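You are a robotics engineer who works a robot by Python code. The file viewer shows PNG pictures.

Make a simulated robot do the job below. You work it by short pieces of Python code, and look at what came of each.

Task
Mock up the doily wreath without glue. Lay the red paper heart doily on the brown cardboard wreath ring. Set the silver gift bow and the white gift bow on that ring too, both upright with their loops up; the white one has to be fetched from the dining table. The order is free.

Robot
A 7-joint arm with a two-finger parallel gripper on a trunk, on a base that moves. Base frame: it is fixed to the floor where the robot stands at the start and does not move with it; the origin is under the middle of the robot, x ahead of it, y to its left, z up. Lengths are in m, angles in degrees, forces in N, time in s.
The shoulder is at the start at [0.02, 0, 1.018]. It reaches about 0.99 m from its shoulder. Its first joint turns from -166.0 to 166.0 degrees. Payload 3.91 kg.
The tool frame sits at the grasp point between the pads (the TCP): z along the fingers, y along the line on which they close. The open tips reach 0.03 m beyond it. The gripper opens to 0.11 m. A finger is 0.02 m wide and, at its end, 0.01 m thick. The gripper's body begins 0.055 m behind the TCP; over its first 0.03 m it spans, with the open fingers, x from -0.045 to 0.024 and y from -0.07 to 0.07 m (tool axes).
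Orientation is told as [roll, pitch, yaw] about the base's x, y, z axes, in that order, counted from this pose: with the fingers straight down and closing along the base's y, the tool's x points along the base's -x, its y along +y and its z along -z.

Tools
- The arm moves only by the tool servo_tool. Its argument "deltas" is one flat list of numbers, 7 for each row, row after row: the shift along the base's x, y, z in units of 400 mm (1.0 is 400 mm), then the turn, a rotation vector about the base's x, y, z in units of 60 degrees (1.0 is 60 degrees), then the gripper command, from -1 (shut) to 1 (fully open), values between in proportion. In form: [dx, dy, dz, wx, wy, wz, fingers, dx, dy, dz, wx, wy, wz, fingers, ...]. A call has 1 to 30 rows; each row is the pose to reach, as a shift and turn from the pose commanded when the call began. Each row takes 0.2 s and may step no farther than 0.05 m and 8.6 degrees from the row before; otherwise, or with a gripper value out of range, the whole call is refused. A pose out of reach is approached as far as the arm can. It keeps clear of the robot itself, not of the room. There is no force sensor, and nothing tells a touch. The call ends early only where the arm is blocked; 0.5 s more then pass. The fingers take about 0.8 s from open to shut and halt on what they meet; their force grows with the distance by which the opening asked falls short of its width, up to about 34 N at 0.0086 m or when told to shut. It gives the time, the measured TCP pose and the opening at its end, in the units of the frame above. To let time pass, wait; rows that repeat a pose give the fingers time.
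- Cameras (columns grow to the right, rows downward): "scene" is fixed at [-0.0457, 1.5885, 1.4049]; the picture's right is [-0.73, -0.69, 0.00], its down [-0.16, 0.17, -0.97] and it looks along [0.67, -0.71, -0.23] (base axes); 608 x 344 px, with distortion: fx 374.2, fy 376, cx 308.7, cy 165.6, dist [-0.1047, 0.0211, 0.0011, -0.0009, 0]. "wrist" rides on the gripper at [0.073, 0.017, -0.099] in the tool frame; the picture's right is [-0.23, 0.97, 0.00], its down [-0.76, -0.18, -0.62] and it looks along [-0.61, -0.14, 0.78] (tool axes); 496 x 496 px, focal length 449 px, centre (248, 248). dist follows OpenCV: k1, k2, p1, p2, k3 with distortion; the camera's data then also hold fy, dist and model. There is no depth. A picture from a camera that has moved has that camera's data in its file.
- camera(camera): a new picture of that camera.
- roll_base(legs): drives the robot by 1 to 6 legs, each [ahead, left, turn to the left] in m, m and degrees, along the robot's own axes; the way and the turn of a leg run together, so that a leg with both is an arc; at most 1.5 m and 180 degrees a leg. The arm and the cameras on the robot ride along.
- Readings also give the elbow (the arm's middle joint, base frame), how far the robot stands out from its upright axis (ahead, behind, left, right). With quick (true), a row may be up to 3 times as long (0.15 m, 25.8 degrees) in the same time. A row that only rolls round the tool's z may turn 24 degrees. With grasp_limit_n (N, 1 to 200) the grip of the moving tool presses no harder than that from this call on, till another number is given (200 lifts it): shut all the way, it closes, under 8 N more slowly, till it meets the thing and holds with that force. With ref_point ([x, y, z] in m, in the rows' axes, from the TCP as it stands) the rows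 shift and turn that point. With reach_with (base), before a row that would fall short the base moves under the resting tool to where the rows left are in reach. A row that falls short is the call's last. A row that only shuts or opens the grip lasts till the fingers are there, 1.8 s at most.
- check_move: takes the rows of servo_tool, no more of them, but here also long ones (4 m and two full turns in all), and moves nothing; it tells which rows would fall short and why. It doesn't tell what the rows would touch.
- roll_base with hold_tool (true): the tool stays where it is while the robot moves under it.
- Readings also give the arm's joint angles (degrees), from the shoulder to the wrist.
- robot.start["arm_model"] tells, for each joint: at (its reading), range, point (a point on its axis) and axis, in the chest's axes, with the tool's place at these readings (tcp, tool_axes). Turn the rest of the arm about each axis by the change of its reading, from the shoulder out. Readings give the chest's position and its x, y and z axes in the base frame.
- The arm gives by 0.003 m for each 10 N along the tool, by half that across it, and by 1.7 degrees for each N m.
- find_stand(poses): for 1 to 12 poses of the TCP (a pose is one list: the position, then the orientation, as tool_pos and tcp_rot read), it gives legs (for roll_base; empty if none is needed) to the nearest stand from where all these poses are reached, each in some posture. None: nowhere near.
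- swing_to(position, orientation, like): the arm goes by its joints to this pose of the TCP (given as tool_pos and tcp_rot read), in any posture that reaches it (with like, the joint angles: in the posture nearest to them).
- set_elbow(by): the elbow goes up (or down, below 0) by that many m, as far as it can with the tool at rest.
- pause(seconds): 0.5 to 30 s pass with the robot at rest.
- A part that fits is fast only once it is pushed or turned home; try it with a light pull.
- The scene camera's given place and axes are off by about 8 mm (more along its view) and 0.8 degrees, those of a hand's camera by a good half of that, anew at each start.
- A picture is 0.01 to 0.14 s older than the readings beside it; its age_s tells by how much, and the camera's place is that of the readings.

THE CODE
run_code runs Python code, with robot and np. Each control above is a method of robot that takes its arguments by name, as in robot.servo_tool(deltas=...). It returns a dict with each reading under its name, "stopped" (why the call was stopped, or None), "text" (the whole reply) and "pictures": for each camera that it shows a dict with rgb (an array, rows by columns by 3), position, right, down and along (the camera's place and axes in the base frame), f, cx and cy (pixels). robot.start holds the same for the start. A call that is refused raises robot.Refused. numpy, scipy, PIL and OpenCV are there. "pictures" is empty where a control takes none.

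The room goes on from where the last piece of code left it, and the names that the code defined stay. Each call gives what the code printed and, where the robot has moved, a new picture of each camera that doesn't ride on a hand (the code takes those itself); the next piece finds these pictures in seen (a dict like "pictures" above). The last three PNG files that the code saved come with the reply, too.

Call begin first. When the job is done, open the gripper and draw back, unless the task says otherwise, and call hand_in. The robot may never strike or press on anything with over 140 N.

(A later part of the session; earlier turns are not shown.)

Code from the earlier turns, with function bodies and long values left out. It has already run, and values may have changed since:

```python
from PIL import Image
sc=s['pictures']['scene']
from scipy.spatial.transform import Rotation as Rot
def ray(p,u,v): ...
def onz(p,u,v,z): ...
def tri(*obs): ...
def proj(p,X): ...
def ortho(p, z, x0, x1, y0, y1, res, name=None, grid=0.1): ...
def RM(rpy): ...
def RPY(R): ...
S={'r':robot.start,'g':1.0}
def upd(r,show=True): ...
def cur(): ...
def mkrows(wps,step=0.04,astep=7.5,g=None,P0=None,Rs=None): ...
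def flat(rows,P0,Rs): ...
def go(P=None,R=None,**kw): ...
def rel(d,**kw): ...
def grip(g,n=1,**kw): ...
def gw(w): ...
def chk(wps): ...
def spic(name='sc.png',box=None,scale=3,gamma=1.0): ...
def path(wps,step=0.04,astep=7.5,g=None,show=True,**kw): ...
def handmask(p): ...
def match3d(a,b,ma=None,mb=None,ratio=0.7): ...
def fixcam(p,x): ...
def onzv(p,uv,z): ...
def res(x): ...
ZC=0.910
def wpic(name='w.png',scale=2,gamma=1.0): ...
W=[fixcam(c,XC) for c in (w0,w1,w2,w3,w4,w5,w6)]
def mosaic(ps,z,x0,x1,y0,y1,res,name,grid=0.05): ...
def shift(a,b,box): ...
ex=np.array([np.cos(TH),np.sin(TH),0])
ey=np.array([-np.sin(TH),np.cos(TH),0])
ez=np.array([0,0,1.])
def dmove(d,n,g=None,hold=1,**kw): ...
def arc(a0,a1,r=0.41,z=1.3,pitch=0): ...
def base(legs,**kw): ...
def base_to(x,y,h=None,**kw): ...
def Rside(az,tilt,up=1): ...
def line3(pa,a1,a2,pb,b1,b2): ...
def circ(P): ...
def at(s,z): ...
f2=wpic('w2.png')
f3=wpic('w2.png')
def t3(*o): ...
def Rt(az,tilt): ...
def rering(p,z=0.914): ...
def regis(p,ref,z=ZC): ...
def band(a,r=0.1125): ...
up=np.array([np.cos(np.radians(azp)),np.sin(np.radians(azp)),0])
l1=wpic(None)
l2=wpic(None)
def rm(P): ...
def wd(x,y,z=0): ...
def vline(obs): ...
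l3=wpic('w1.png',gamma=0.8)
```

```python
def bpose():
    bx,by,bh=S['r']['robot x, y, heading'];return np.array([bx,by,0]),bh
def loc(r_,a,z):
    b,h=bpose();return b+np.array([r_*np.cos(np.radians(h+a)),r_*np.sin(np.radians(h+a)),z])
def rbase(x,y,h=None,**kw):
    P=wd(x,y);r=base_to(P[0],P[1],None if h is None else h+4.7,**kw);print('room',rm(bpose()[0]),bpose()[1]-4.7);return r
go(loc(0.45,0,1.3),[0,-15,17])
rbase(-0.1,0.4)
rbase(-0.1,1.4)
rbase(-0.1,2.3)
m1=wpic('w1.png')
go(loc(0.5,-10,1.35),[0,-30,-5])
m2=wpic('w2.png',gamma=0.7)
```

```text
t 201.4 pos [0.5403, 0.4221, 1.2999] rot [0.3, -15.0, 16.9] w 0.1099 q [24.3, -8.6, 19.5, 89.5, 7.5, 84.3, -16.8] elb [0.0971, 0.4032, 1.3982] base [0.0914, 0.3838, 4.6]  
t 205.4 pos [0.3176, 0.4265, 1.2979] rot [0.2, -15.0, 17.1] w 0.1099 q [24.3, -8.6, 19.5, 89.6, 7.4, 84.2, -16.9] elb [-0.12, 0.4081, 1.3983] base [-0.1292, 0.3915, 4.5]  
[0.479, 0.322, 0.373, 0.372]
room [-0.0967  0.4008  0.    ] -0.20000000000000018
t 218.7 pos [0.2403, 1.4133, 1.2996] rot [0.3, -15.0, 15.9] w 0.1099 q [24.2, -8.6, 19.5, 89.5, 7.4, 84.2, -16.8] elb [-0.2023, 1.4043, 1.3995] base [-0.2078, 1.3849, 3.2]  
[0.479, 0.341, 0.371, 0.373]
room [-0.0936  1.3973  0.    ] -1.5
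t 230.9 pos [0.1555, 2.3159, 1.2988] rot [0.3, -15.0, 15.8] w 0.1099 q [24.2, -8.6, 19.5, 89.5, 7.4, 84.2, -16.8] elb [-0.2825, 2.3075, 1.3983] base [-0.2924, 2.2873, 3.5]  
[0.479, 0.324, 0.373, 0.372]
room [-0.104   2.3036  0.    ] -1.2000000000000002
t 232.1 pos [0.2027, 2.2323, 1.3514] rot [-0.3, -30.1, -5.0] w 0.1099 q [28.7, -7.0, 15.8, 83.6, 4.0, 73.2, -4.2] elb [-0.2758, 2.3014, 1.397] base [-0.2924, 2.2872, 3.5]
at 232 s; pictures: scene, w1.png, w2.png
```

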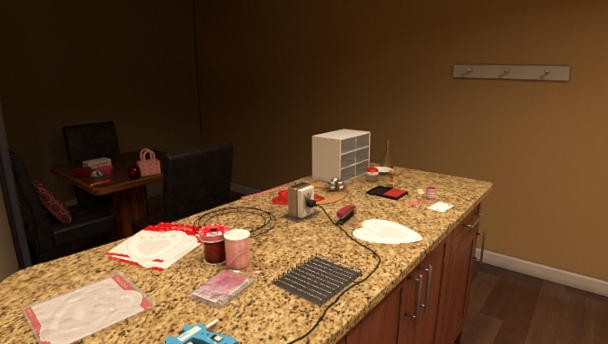

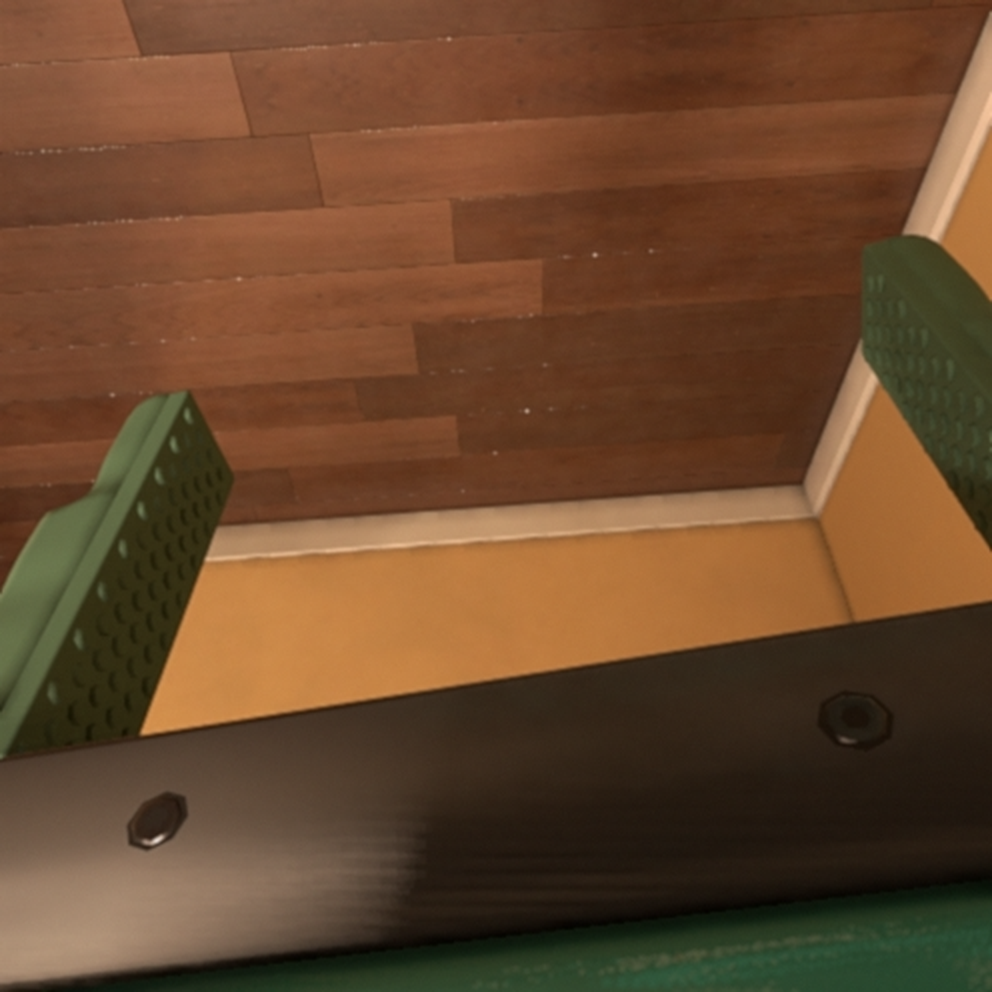

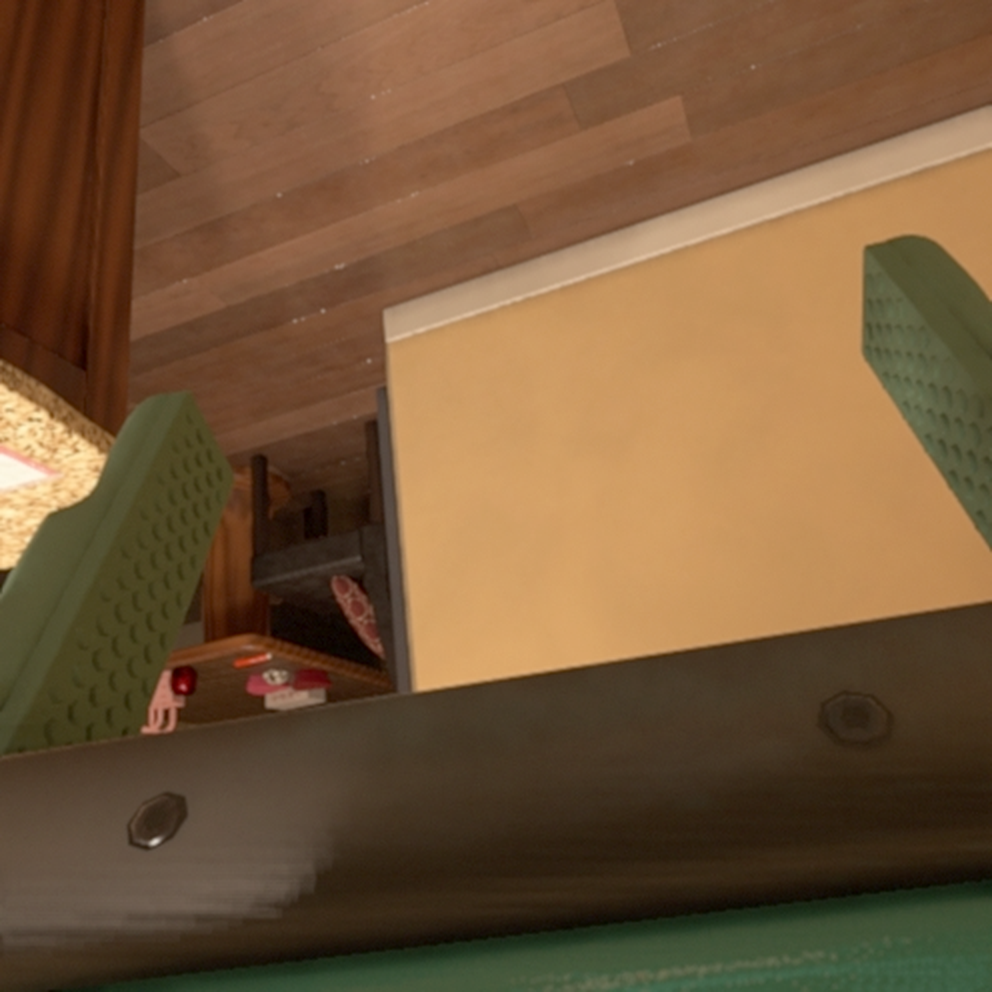

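```python
for a,b in [(385,309),(700,196),(985,105),(378,388),(260,456),(371,421),(145,0),(127,420)]:
    print((a,b),rm(onz(m2,a/2,b/2,0)))
for a,b in [(230,524),(803,485)]: print(rm(onz(m1,a/2,b/2,0)))
print('counter',rm(onz(m2,2/2,358/2,0.88)),rm(onz(m2,112/2,435/2,0.88)))
rbase(1.1,2.3)
base([[0,0,-88.8]])
go(loc(0.5,15,1.4),[0,-20,bpose()[1]+35])
m3=wpic('w1.png',gamma=0.7)
```

```text
(385, 309) [2.0989 1.3943 0.    ]
(700, 196) [2.0757 2.2414 0.    ]
(985, 105) [2.0952 2.8638 0.    ]
(378, 388) [2.4555 1.1833 0.    ]
(260, 456) [2.6441 0.626  0.    ]
(371, 421) [2.6325 1.0631 0.    ]
(145, 0) [ 1.1122  1.4609 -0.    ]
(127, 420) [2.2094 0.4465 0.    ]
[2.0951 1.6529 0.    ]
[2.108  3.1353 0.    ]
counter [0.8317 1.5629 0.88  ] [1.012  1.5335 0.88  ]
t 247.5 pos [1.4017, 2.3168, 1.3515] rot [-0.3, -29.9, -5.3] w 0.1099 q [28.7, -7.0, 15.7, 83.6, 3.9, 73.2, -4.3] elb [0.9243, 2.3886, 1.398] base [0.9092, 2.3745, 3.2]  
[0.523, 0.332, 0.369, 0.373]
room [1.1007 2.292  0.    ] -1.5
t 257.5 pos [0.8577, 1.8772, 1.3505] rot [-0.2, -30.0, -94.3] w 0.1099 q [28.7, -7.0, 15.7, 83.6, 4.0, 73.2, -4.3] elb [0.9212, 2.3595, 1.3983] base [0.9024, 2.3764, -85.8]  
[0.523, 0.327, 0.372, 0.373]
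t 259.2 pos [1.0665, 1.9058, 1.4009] rot [0.1, -19.8, -50.8] w 0.1099 q [13.1, 3.7, 27.5, 62.8, 5.5, 95.3, -19.8] elb [0.9171, 2.2901, 1.3907] base [0.9023, 2.3765, -85.8]
at 259 s; pictures: scene, w1.png
```

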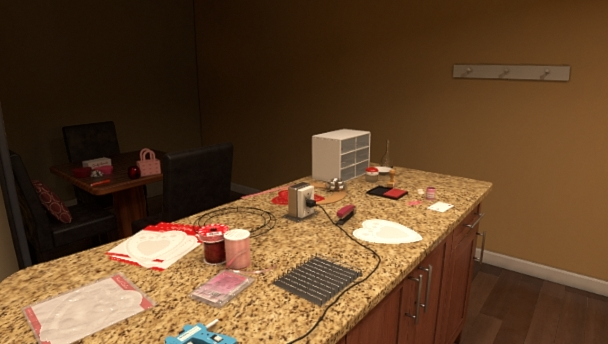

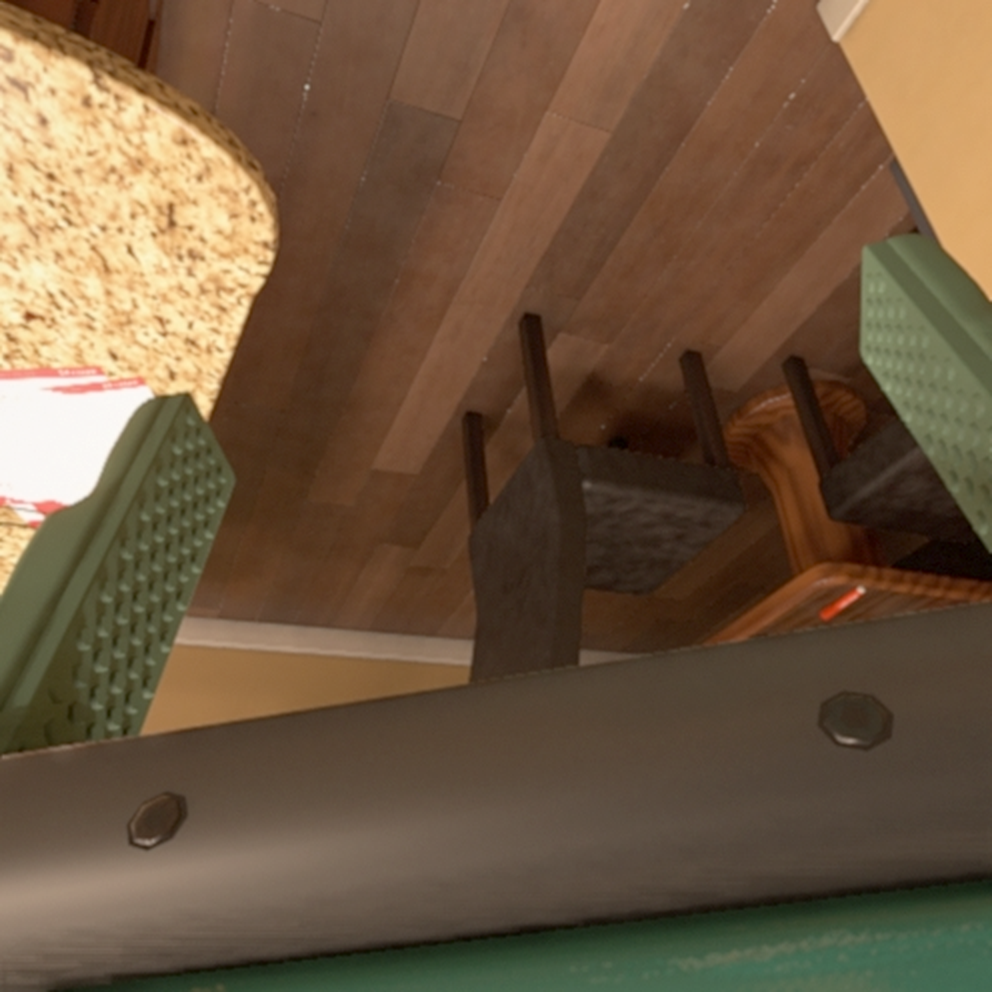

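```python
for n,(a,b,z) in dict(wall=(818,8,0),frame=(891,168,0),legA=(530,314,0),legB=(472,412,0),legC=(691,351,0),legD=(793,356,0),cab=(166,0,0),c1=(277,230,.91),c2=(255,300,.91),c3=(210,415,.91),c4=(230,160,.91),tab=(820,580,.76),rw=(300,622,0)).items():
    print(n,rm(onz(m3,a/2,b/2,z)))
print('table corner',rm(tri((m3,822/2,575/2),(m2,246/2,641/2))[0]),tri((m3,822/2,575/2),(m2,246/2,641/2))[1])
print('pen',rm(tri((m3,861/2,592/2),(m2,268/2,657/2))[0]))
go(loc(0.45,0,1.35),[0,-15,bpose()[1]+13])
base([[0,0,4.7-bpose()[1]]])
```

```text
wall [ 2.1199  1.3836 -0.    ]
frame [2.4875 1.1669 0.    ]
legA [1.9484 0.5607 0.    ]
legB [1.9508 0.1769 0.    ]
legC [2.3945 0.5619 0.    ]
legD [2.6662 0.624  0.    ]
cab [1.098  1.0326 0.    ]
c1 [1.2381 1.4183 0.91  ]
c2 [1.235  1.3385 0.91  ]
c3 [1.2205 1.1707 0.91  ]
c4 [1.1948 1.4708 0.91  ]
tab [2.3588 0.7758 0.76  ]
rw [ 1.7855 -1.1984  0.    ]
table corner [2.448  0.6995 0.7002] [0.0005, 0.0005]
pen [2.4996 0.7361 0.748 ]
t 260.4 pos [0.9371, 1.9275, 1.3495] rot [0.0, -15.3, -72.6] w 0.1099 q [21.9, -6.0, 17.1, 79.8, 6.4, 91.4, -16.9] elb [0.9224, 2.3519, 1.4013] base [0.9024, 2.3764, -85.8]  
t 270.5 pos [1.3546, 2.4011, 1.3495] rot [-0.2, -15.1, 17.0] w 0.1099 q [21.8, -5.9, 17.2, 79.6, 6.2, 91.5, -16.9] elb [0.9282, 2.388, 1.3979] base [0.9047, 2.3725, 3.6]  
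[0.479, 0.335, 0.372, 0.368]
at 270 s; pictures: scene
```

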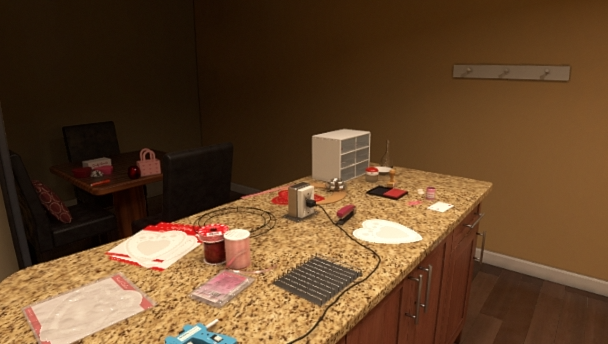

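```python
h=bpose()[1]
go(loc(0.42,0,0.95),[0,0,h+13])
b_,h=bpose()
RR=Rot.from_euler('z',h,degrees=True).as_matrix()@Rot.from_euler('y',40,degrees=True).as_matrix()@RM([0,0,13])
chk([(loc(0.42,0,0.95),RR)])
go(loc(0.42,0,0.95),RR)
n1=wpic('w1.png')
def toloc(P):
    b_,h=bpose();a=np.radians(h);d=P-b_;return np.array([d[0]*np.cos(a)+d[1]*np.sin(a),-d[0]*np.sin(a)+d[1]*np.cos(a),P[2]])
```

```text
t 273.1 pos [1.3247, 2.399, 0.95] rot [0.0, -0.2, 16.6] w 0.1099 q [17.6, 5.4, 17.7, 126.7, -2.0, 48.0, -11.5] elb [1.0001, 2.3715, 1.3912] base [0.9047, 2.3725, 3.6]  
every row is in reach
t 274.8 pos [1.3239, 2.397, 0.9505] rot [10.9, 39.1, 20.4] w 0.1099 q [15.9, 27.4, 18.8, 105.1, -5.7, 89.4, -6.5] elb [1.1316, 2.3455, 1.3389] base [0.9047, 2.3725, 3.6]
at 275 s; pictures: scene, w1.png
```

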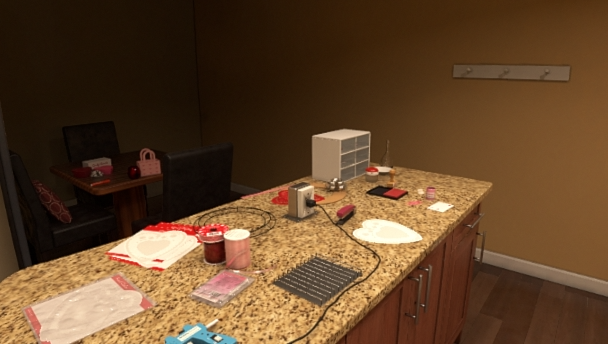

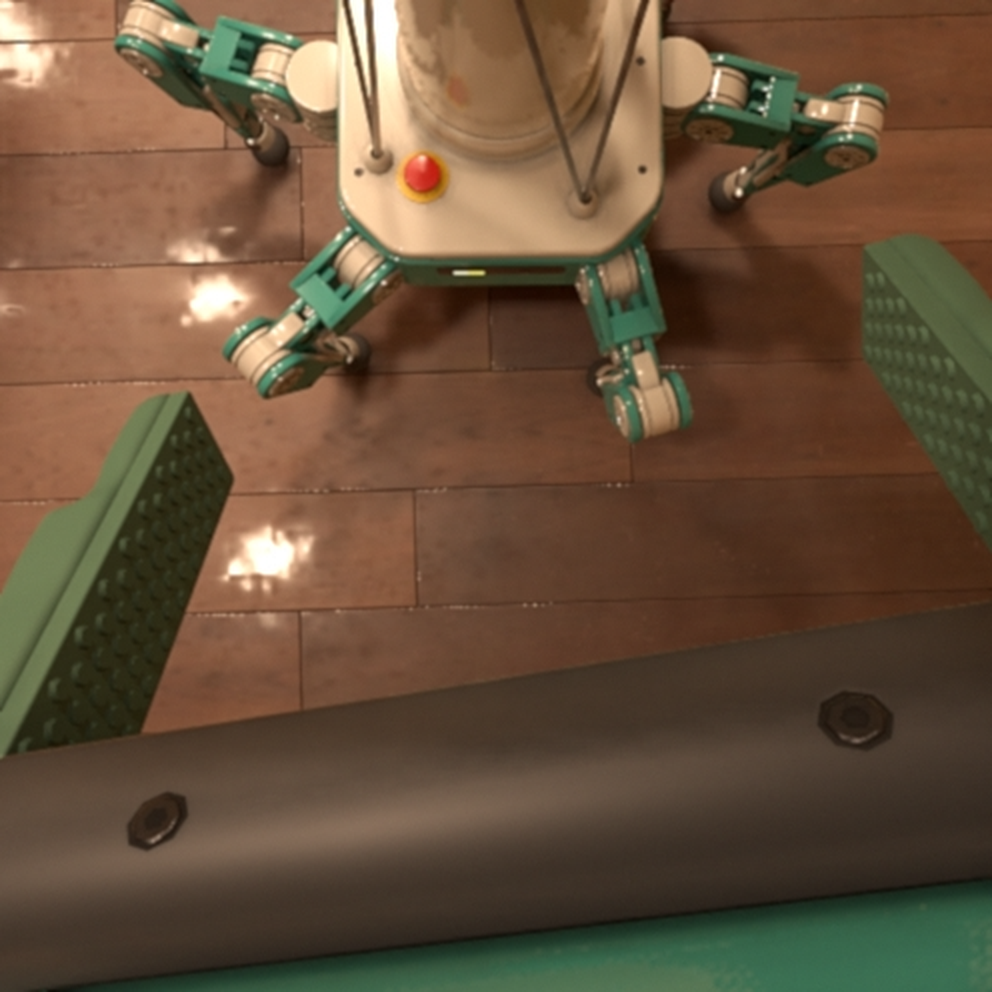

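```python
h=bpose()[1]
go(loc(0.44,0,1.0),[0,0,h+13])
go(loc(0.45,0,1.32),[0,-10,h+13])
path([(loc(0.45,a,1.32),[0,-10,h+13+a]) for a in (-15,-30,-45,-60)])
base([[0,0,(4.7-25)-bpose()[1]]])
rbase(1.58,2.1)
m4=wpic('w1.png',gamma=0.7)
rbase(1.6,1.55)
m5=wpic('w2.png',gamma=0.7)
```

```text
t 276.4 pos [1.3437, 2.4009, 0.9999] rot [-0.3, -0.1, 16.8] w 0.1099 q [19.1, 3.6, 19.6, 120.4, -1.8, 56.0, -11.7] elb [0.9922, 2.3726, 1.3935] base [0.9048, 2.3725, 3.6]  
t 278.6 pos [1.3533, 2.401, 1.3197] rot [0.2, -10.1, 16.2] w 0.1099 q [19.0, -4.8, 15.7, 82.6, 4.2, 92.3, -15.3] elb [0.9349, 2.3843, 1.3984] base [0.9047, 2.3725, 3.6]  
t 281.5 pos [1.1539, 1.9976, 1.3208] rot [0.3, -10.1, -43.2] w 0.1099 q [45.6, -2.5, -17.8, 80.2, 2.4, 92.6, -16.2] elb [0.9342, 2.3543, 1.3981] base [0.9048, 2.3725, 3.6]  
t 284.9 pos [0.9816, 1.9308, 1.3207] rot [0.1, -10.1, -66.8] w 0.1099 q [45.5, -2.5, -17.7, 80.2, 2.2, 92.6, -16.2] elb [0.9253, 2.3429, 1.401] base [0.9074, 2.374, -20.3]  
[0.316, 0.337, 0.372, 0.447]
t 292.2 pos [1.4762, 1.7823, 1.3199] rot [0.2, -10.1, -66.8] w 0.1099 q [45.5, -2.5, -17.7, 80.2, 2.2, 92.5, -16.2] elb [1.4167, 2.1995, 1.4006] base [1.4028, 2.2262, -20.2]  
[0.313, 0.331, 0.373, 0.448]
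room [1.5805 2.1038 0.    ] -24.9
t 299.5 pos [1.5434, 1.2348, 1.32] rot [0.2, -10.1, -66.8] w 0.1099 q [45.5, -2.5, -17.7, 80.2, 2.2, 92.5, -16.2] elb [1.4869, 1.6494, 1.401] base [1.4691, 1.6777, -19.7]  
[0.322, 0.322, 0.371, 0.448]
room [1.6016 1.5517 0.    ] -24.4
at 299 s; pictures: scene, w1.png, w2.png
```

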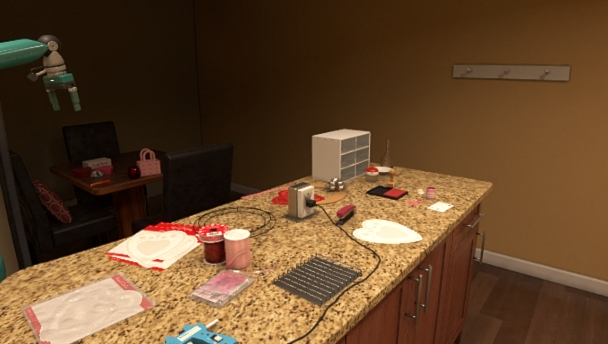

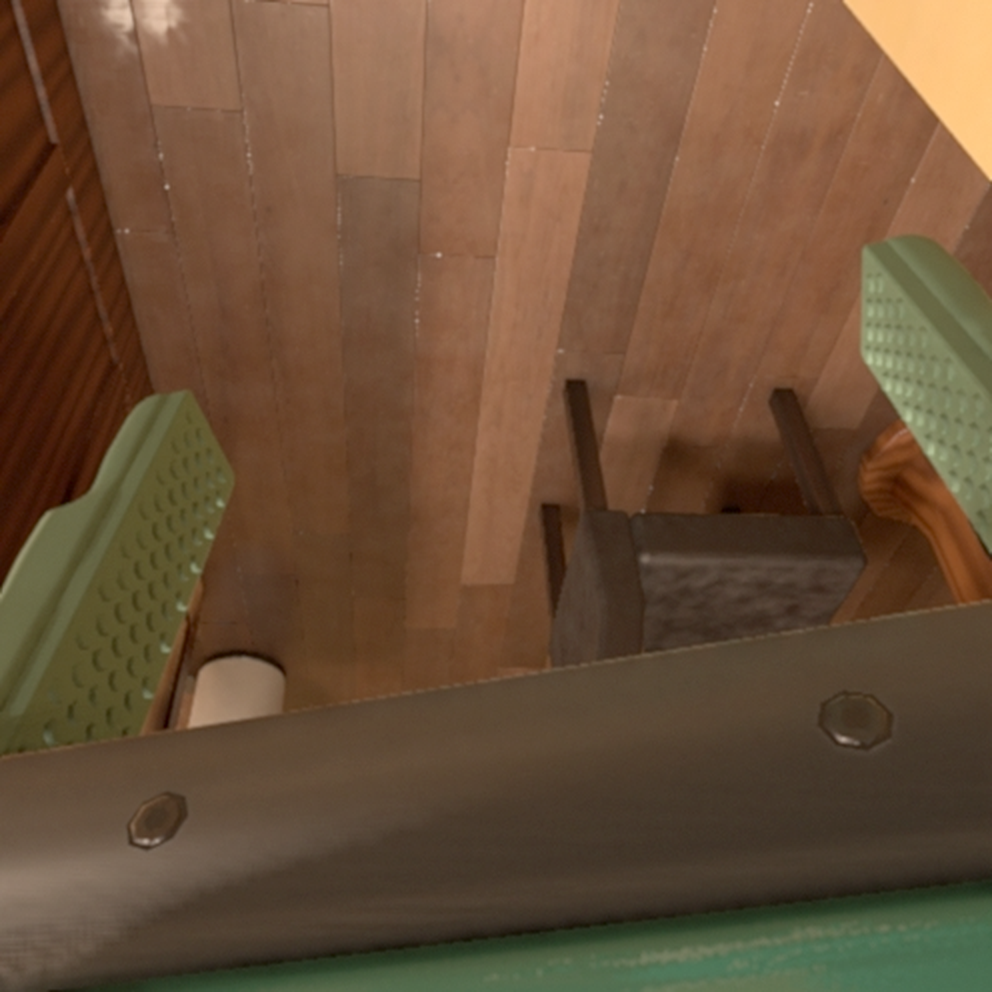

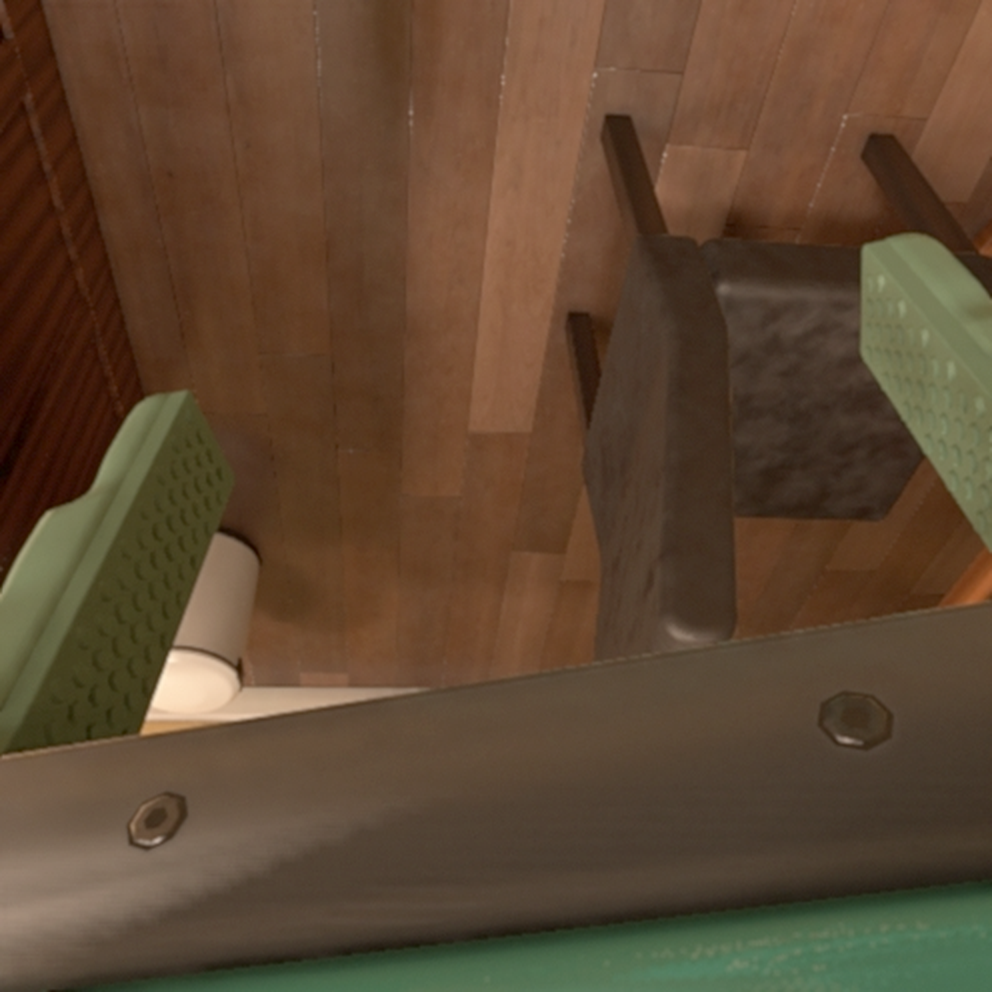

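```python
print([rm(onz(m5,a/2,b/2,0)) for a,b in [(618,116),(880,135),(100,220)]])
rbase(1.62,1.04)
h=bpose()[1]
path([(loc(0.45,a,1.32),[0,-10,h+13+a]) for a in (-45,-30,-15,0)])
go(loc(0.5,0,1.32),[0,-18,h+13])
m6=wpic('w1.png',gamma=0.7)
go(loc(0.42,10,1.2),[0,12,h+13+45])
m7=wpic('w2.png',gamma=0.7)
```

```text
[array([1.9498, 0.563 , 0.    ]), array([2.3929, 0.5638, 0.    ]), array([1.0969, 0.3191, 0.    ])]
t 305.7 pos [1.5977, 0.7229, 1.3208] rot [0.2, -10.1, -67.0] w 0.1099 q [45.6, -2.5, -17.8, 80.1, 2.2, 92.6, -16.3] elb [1.5403, 1.1369, 1.4018] base [1.5266, 1.1669, -20.3]  
[0.332, 0.336, 0.373, 0.448]
room [1.6171 1.0379 0.    ] -25.0
t 308.8 pos [1.9491, 1.0115, 1.318] rot [0.0, -10.0, -7.2] w 0.1099 q [14.4, -4.2, 12.1, 82.2, 3.5, 92.1, -14.7] elb [1.5589, 1.1642, 1.3953] base [1.5267, 1.1669, -20.3]  
t 309.8 pos [1.9965, 0.995, 1.3214] rot [0.0, -17.6, -7.4] w 0.1099 q [14.2, -0.4, 11.9, 78.8, 4.7, 84.4, -14.8] elb [1.5763, 1.1469, 1.398] base [1.5266, 1.1669, -20.3]  
t 311.9 pos [1.9384, 1.0894, 1.2011] rot [0.0, 11.8, 37.6] w 0.1099 q [5.7, -1.7, 19.2, 96.8, -7.7, 93.3, -44.2] elb [1.5714, 1.1596, 1.3969] base [1.5266, 1.1669, -20.3]
at 312 s; pictures: scene, w1.png, w2.png
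```

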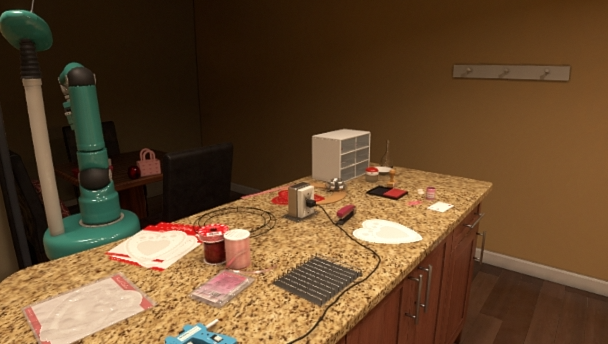

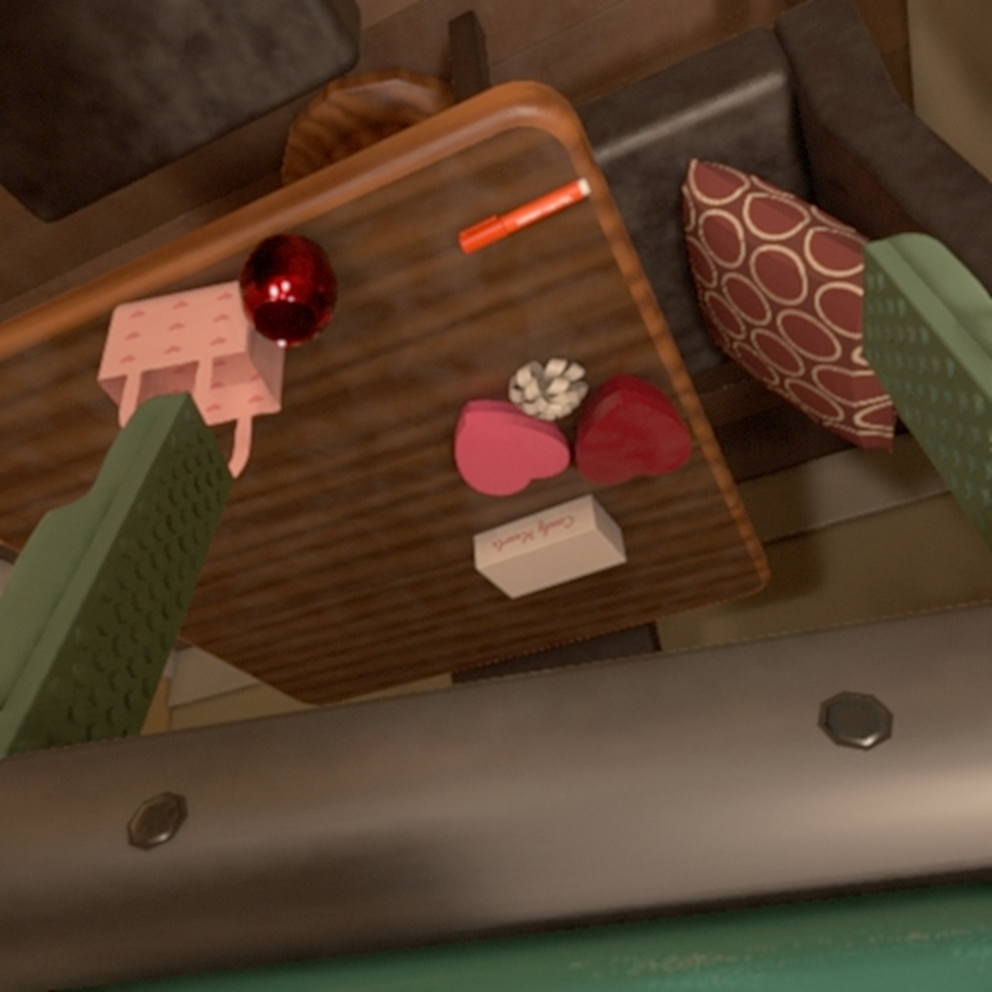

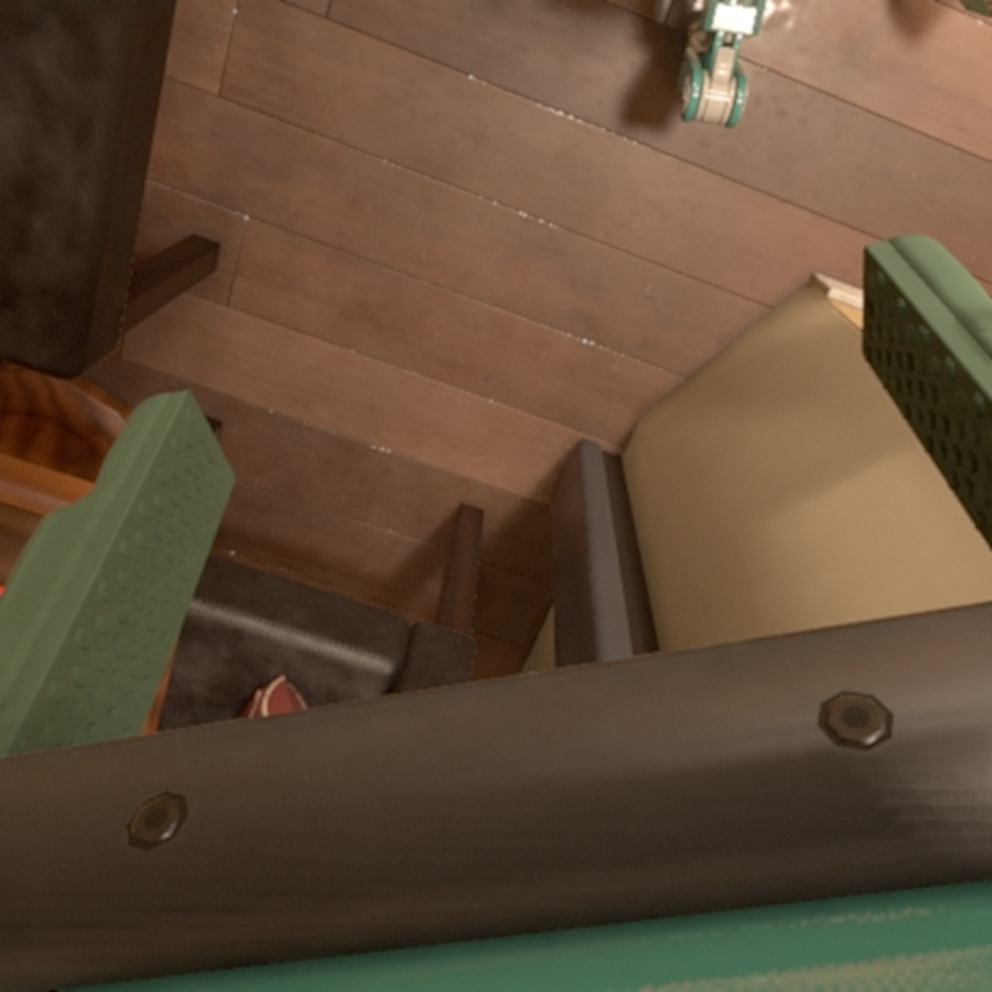

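```python
for n,(a,b,z) in dict(wall=(815,275,0),w2=(640,415,0),frame=(583,440,0),legC=(218,243,0),leg2=(470,506,0),seat=(150,150,0.45),knee=(715,125,0.25),foot=(690,80,0)).items():
    print(n,rm(onz(m7,a/2,b/2,z)))
Xb,e=tri((m6,548/2,388/2),(m2,276/2,677/2),(W[4],565/2,260/2),(f2,550/2,185/2));print('bow',Xb,rm(Xb),e)
print('pen',rm(tri((m3,861/2,592/2),(m6,585/2,187/2))[0]))
for n,(a,b,z) in dict(tc=(545,95,.75),te=(0,335,.75),tl=(765,580,.75),bow=(548,388,.78),cand=(288,290,.8)).items():
    print(n,rm(onz(m6,a/2,b/2,z)))
```

```text
wall [2.1063 1.3904 0.    ]
w2 [ 2.3925  1.244  -0.    ]
frame [2.4631 1.1773 0.    ]
legC [2.3644 0.5645 0.    ]
leg2 [2.6385 1.0485 0.    ]
seat [2.1692 0.6047 0.45  ]
knee [1.974 1.118 0.25 ]
foot [1.9361 1.1125 0.    ]
bow [2.5882 0.8776 0.7815] [2.6514 0.6626 0.7815] [0.0036, 0.0108, 0.0027, 0.01]
pen [2.4462 0.7775 0.7754]
tc [2.3683 0.7737 0.75  ]
te [2.3552 0.2182 0.75  ]
tl [3.2676 0.7776 0.75  ]
bow [2.6533 0.6583 0.78  ]
cand [2.4018 0.5153 0.8   ]
at 312 s; pictures: none, as the robot has not moved
```

```python
go(loc(0.45,0,1.2),[0,-5,h+13])
rbase(1.78,0.985)
rbase(1.88,0.975)
b_,h=bpose()
Bw=wd(2.652,0.66,0.78);dv=Bw-b_;azb=np.degrees(np.arctan2(dv[1],dv[0]));print(azb,np.linalg.norm(dv[:2]))
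ub=np.array([np.cos(np.radians(azb)),np.sin(np.radians(azb)),0])
go(Bw-0.12*ub+ez*0.25,[0,0,azb+13])
k1=wpic('w1.png',gamma=0.8)
go(Bw-0.06*ub+ez*0.13,[0,-2,azb+13])
k2=wpic('w2.png',gamma=0.8)
```

```text
t 313.8 pos [1.9493, 1.0132, 1.1984] rot [-0.1, -5.4, -7.3] w 0.1099 q [13.0, -4.5, 11.6, 99.5, 2.2, 79.7, -14.6] elb [1.5561, 1.1628, 1.4007] base [1.5267, 1.1669, -20.3]  
t 317.2 pos [2.1173, 0.9724, 1.1997] rot [-0.1, -5.3, -7.2] w 0.1099 q [13.0, -4.5, 11.6, 99.4, 2.1, 79.8, -14.7] elb [1.7215, 1.1231, 1.3968] base [1.6936, 1.1284, -20.3]  
[0.493, 0.318, 0.371, 0.372]
room [1.7804 0.9858 0.    ] -25.0
t 319.6 pos [2.2159, 0.9711, 1.1996] rot [-0.1, -5.4, -7.1] w 0.1099 q [13.0, -4.5, 11.6, 99.4, 2.1, 79.8, -14.8] elb [1.8251, 1.1239, 1.4014] base [1.7951, 1.1243, -20.1]  
[0.492, 0.325, 0.373, 0.372]
room [1.8812 0.9734 0.    ] -24.8
-17.42787909989619 0.8321007629190523
t 321.7 pos [2.4748, 0.912, 1.0304] rot [0.0, 0.0, -4.2] w 0.1099 q [3.1, 44.9, 11.8, 54.8, -8.4, 81.1, -9.3] elb [2.0882, 1.0121, 1.2583] base [1.7948, 1.1243, -20.1]  
t 323.0 pos [2.532, 0.8917, 0.9083] rot [-0.1, -1.6, -4.6] w 0.1099 q [1.4, 61.2, 10.4, 42.4, -9.2, 75.2, -9.7] elb [2.1394, 0.9942, 1.168] base [1.7948, 1.1243, -20.1]
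at 323 s; pictures: scene, w1.png, w2.png
```

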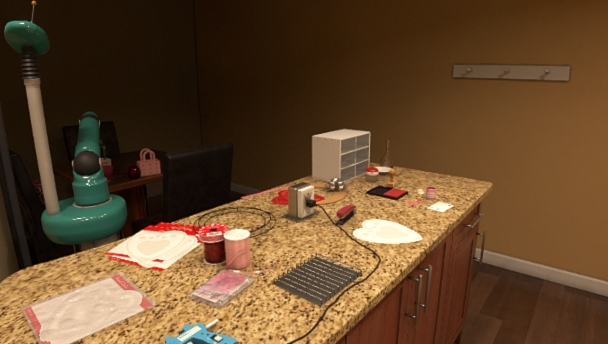

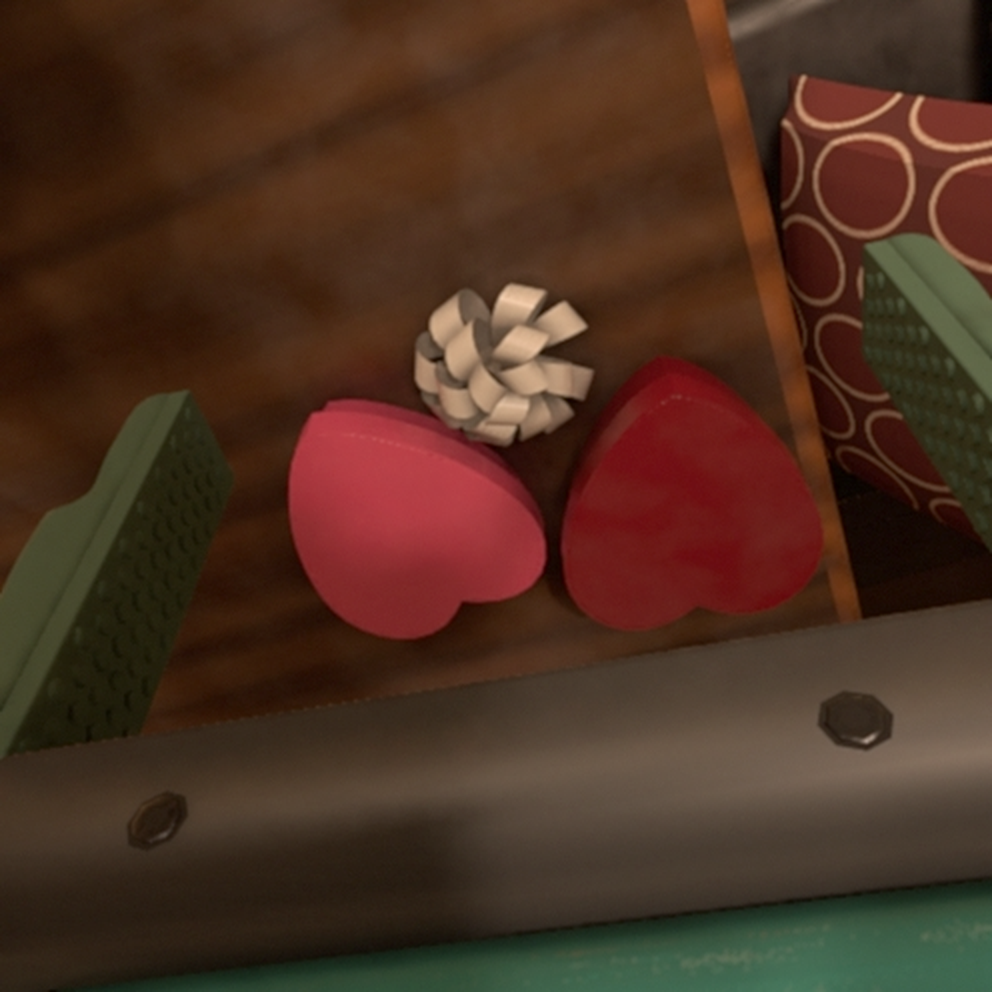

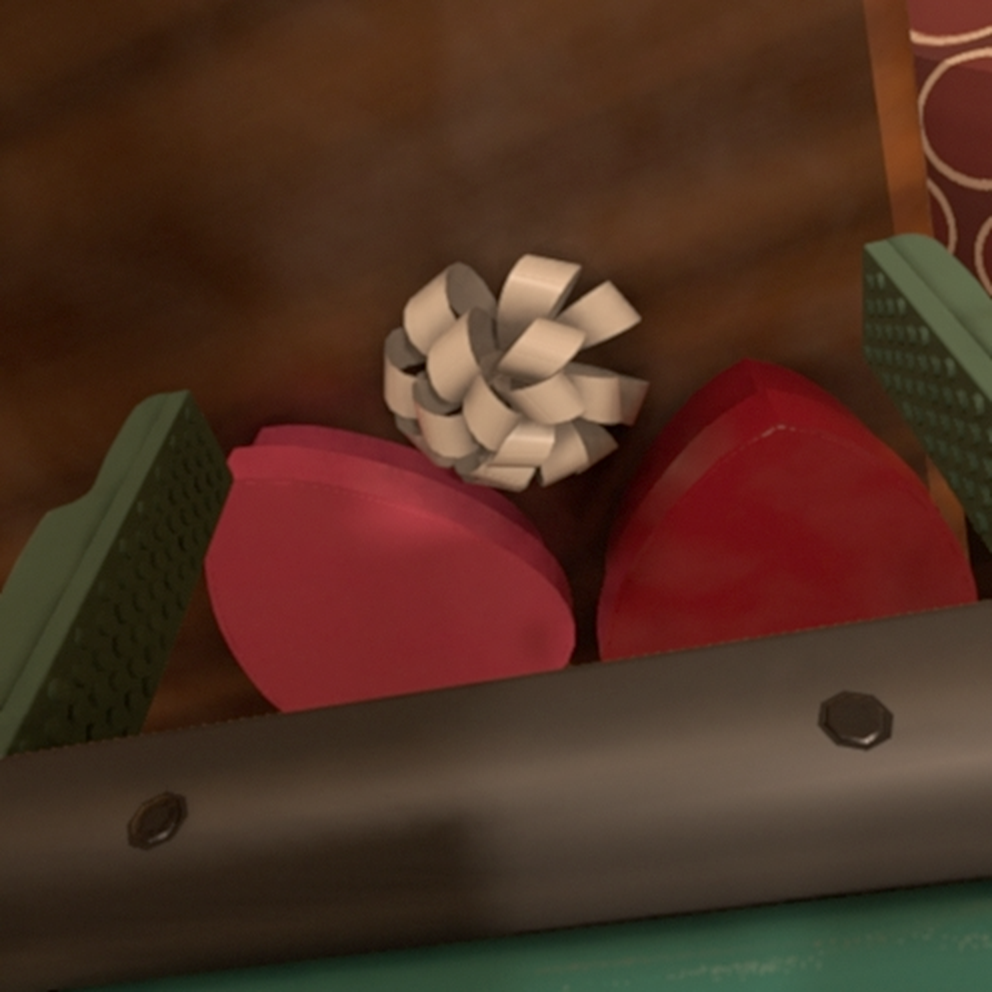

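```python
vb=np.cross(ez,ub)
go(Bw-0.11*ub+ez*0.08,[0,-28,azb+13])
k3=wpic('w1.png',gamma=0.8)
go(Bw-0.04*ub-0.06*vb+ez*0.13,[0,-5,azb+70])
k4=wpic('w2.png',gamma=0.8)
```

```text
t 324.2 pos [2.4843, 0.9096, 0.8609] rot [0.1, -28.2, -4.5] w 0.1099 q [10.4, 42.7, 15.4, 89.4, -5.8, 21.9, -12.4] elb [2.0608, 0.9818, 1.2711] base [1.795, 1.1243, -20.1]  
t 326.5 pos [2.5324, 0.8279, 0.9106] rot [0.1, -5.1, 52.7] w 0.1099 q [8.9, 71.0, 25.5, 25.4, -19.1, 84.2, -71.4] elb [2.1479, 0.9547, 1.1083] base [1.7949, 1.1242, -20.1]
at 327 s; pictures: scene, w1.png, w2.png
```

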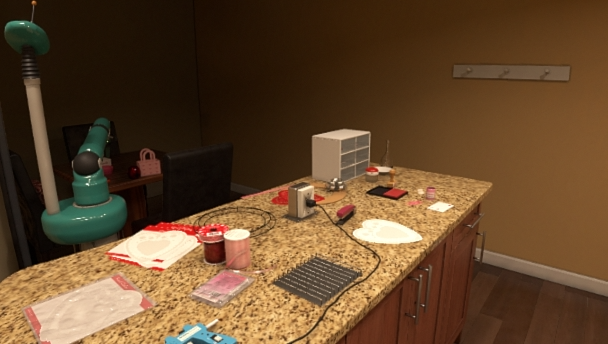

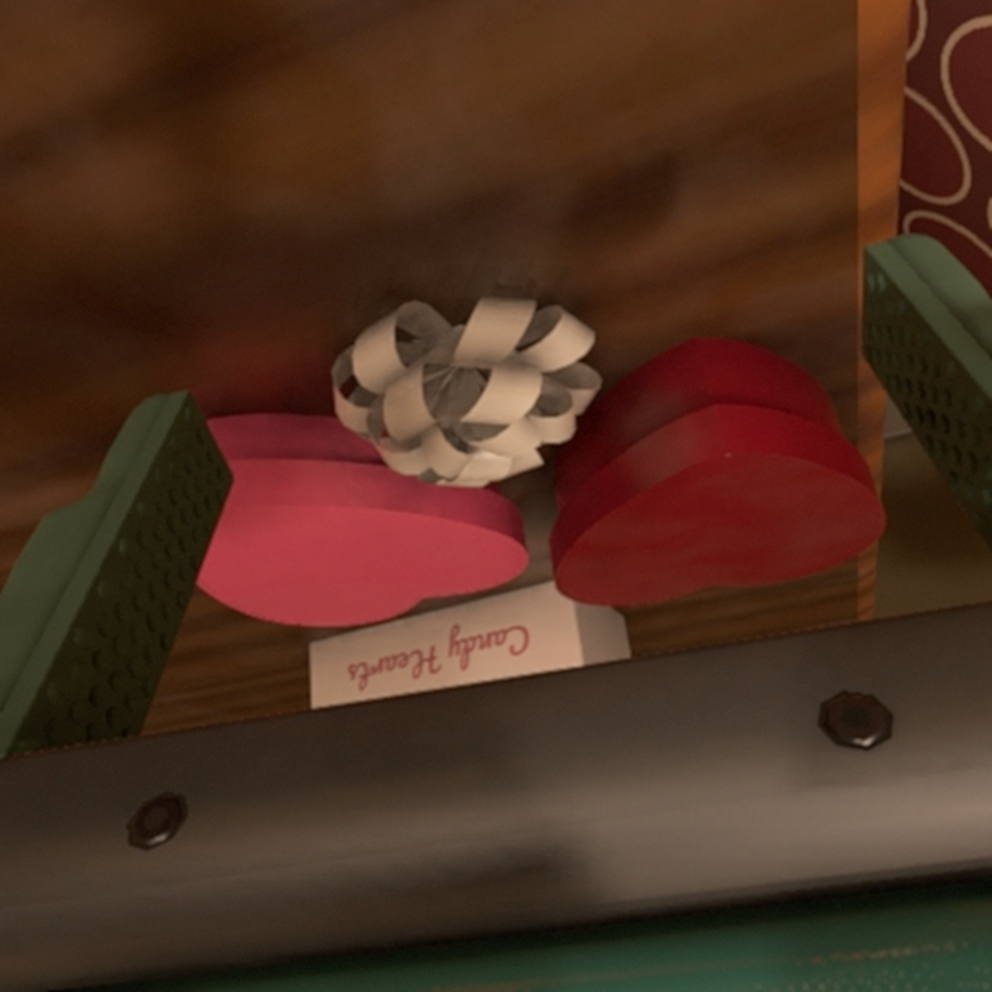

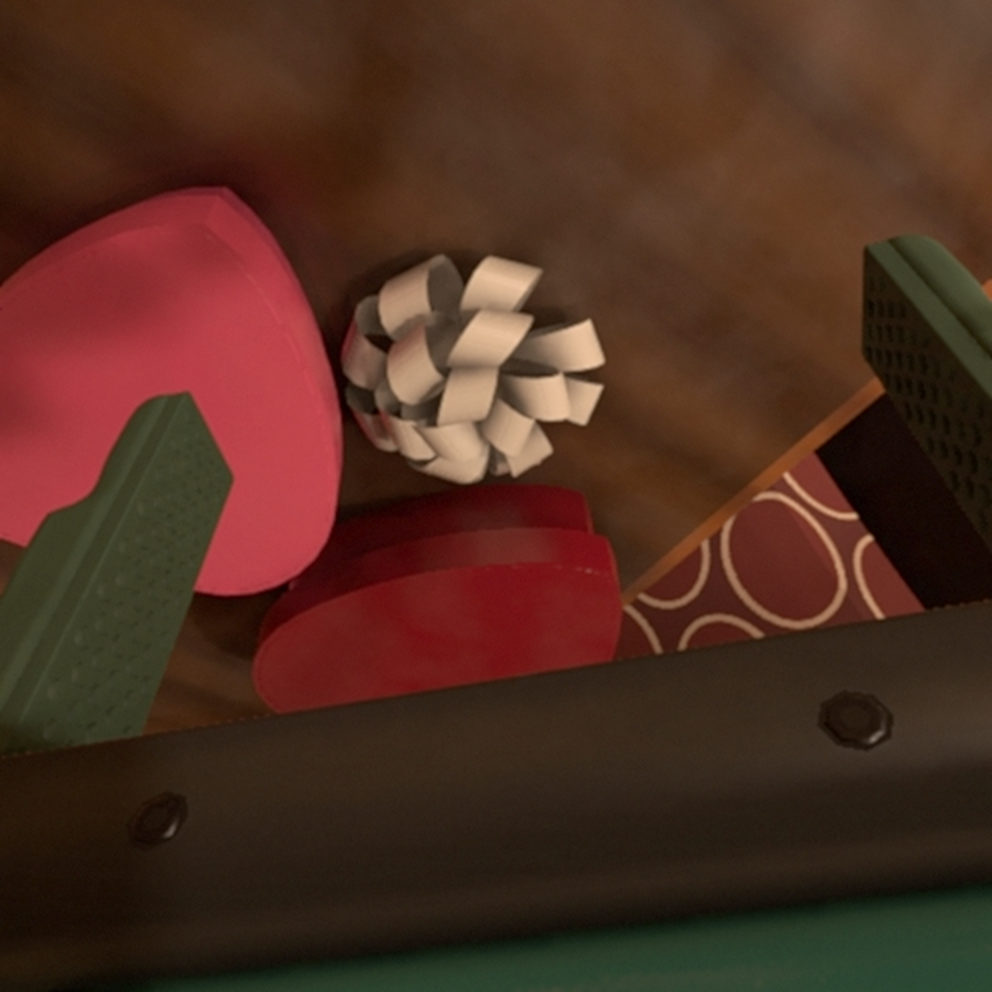

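```python
print('red base tip');t3((k1,662,357),(k2,748,359),(k3,697,338),(k4,583,493))
print('red lid tip');t3((k1,678,397),(k2,777,428),(k3,728,455),(k4,613,574))
print('pink lid tip');t3((k1,303,425),(k2,237,479),(k4,203,226))
print('loops')
t3((k1,587,325),(k2,641,317),(k3,595,335))
t3((k1,547,291),(k2,581,267),(k3,536,301),(k4,604,362))
t3((k1,511,283),(k2,527,254),(k3,482,297),(k4,589,318))
t3((k1,593,370),(k2,648,383),(k3,601,380))
t3((k1,548,333),(k2,585,335),(k3,542,375))
_=mosaic([k1],0.78,2.50,2.72,0.76,1.0,0.00025,'m.png',0.02)
_=mosaic([k4],0.78,2.50,2.72,0.76,1.0,0.00025,'m2.png',0.02)
```

```text
red base tip
[2.623  0.9421 0.762 ] [0.0012, 0.0003, 0.0009, 0.0011]
red lid tip
[2.6162 0.9421 0.8074] [0.0023, 0.0018, 0.0008, 0.0016]
pink lid tip
[2.5943 0.7808 0.7917] [0.0035, 0.0025, 0.0012]
loops
[2.5914 0.9129 0.7726] [0.0012, 0.0006, 0.0007]
[2.5707 0.9004 0.7714] [0.0009, 0.001, 0.0007, 0.0004]
[2.5628 0.8868 0.7707] [0.0007, 0.0008, 0.0003, 0.0004]
[2.6132 0.9103 0.7747] [0.001, 0.0006, 0.0004]
[2.5835 0.8967 0.7861] [0.0013, 0.0011, 0.0003]
at 327 s; pictures: m.png, m2.png
```

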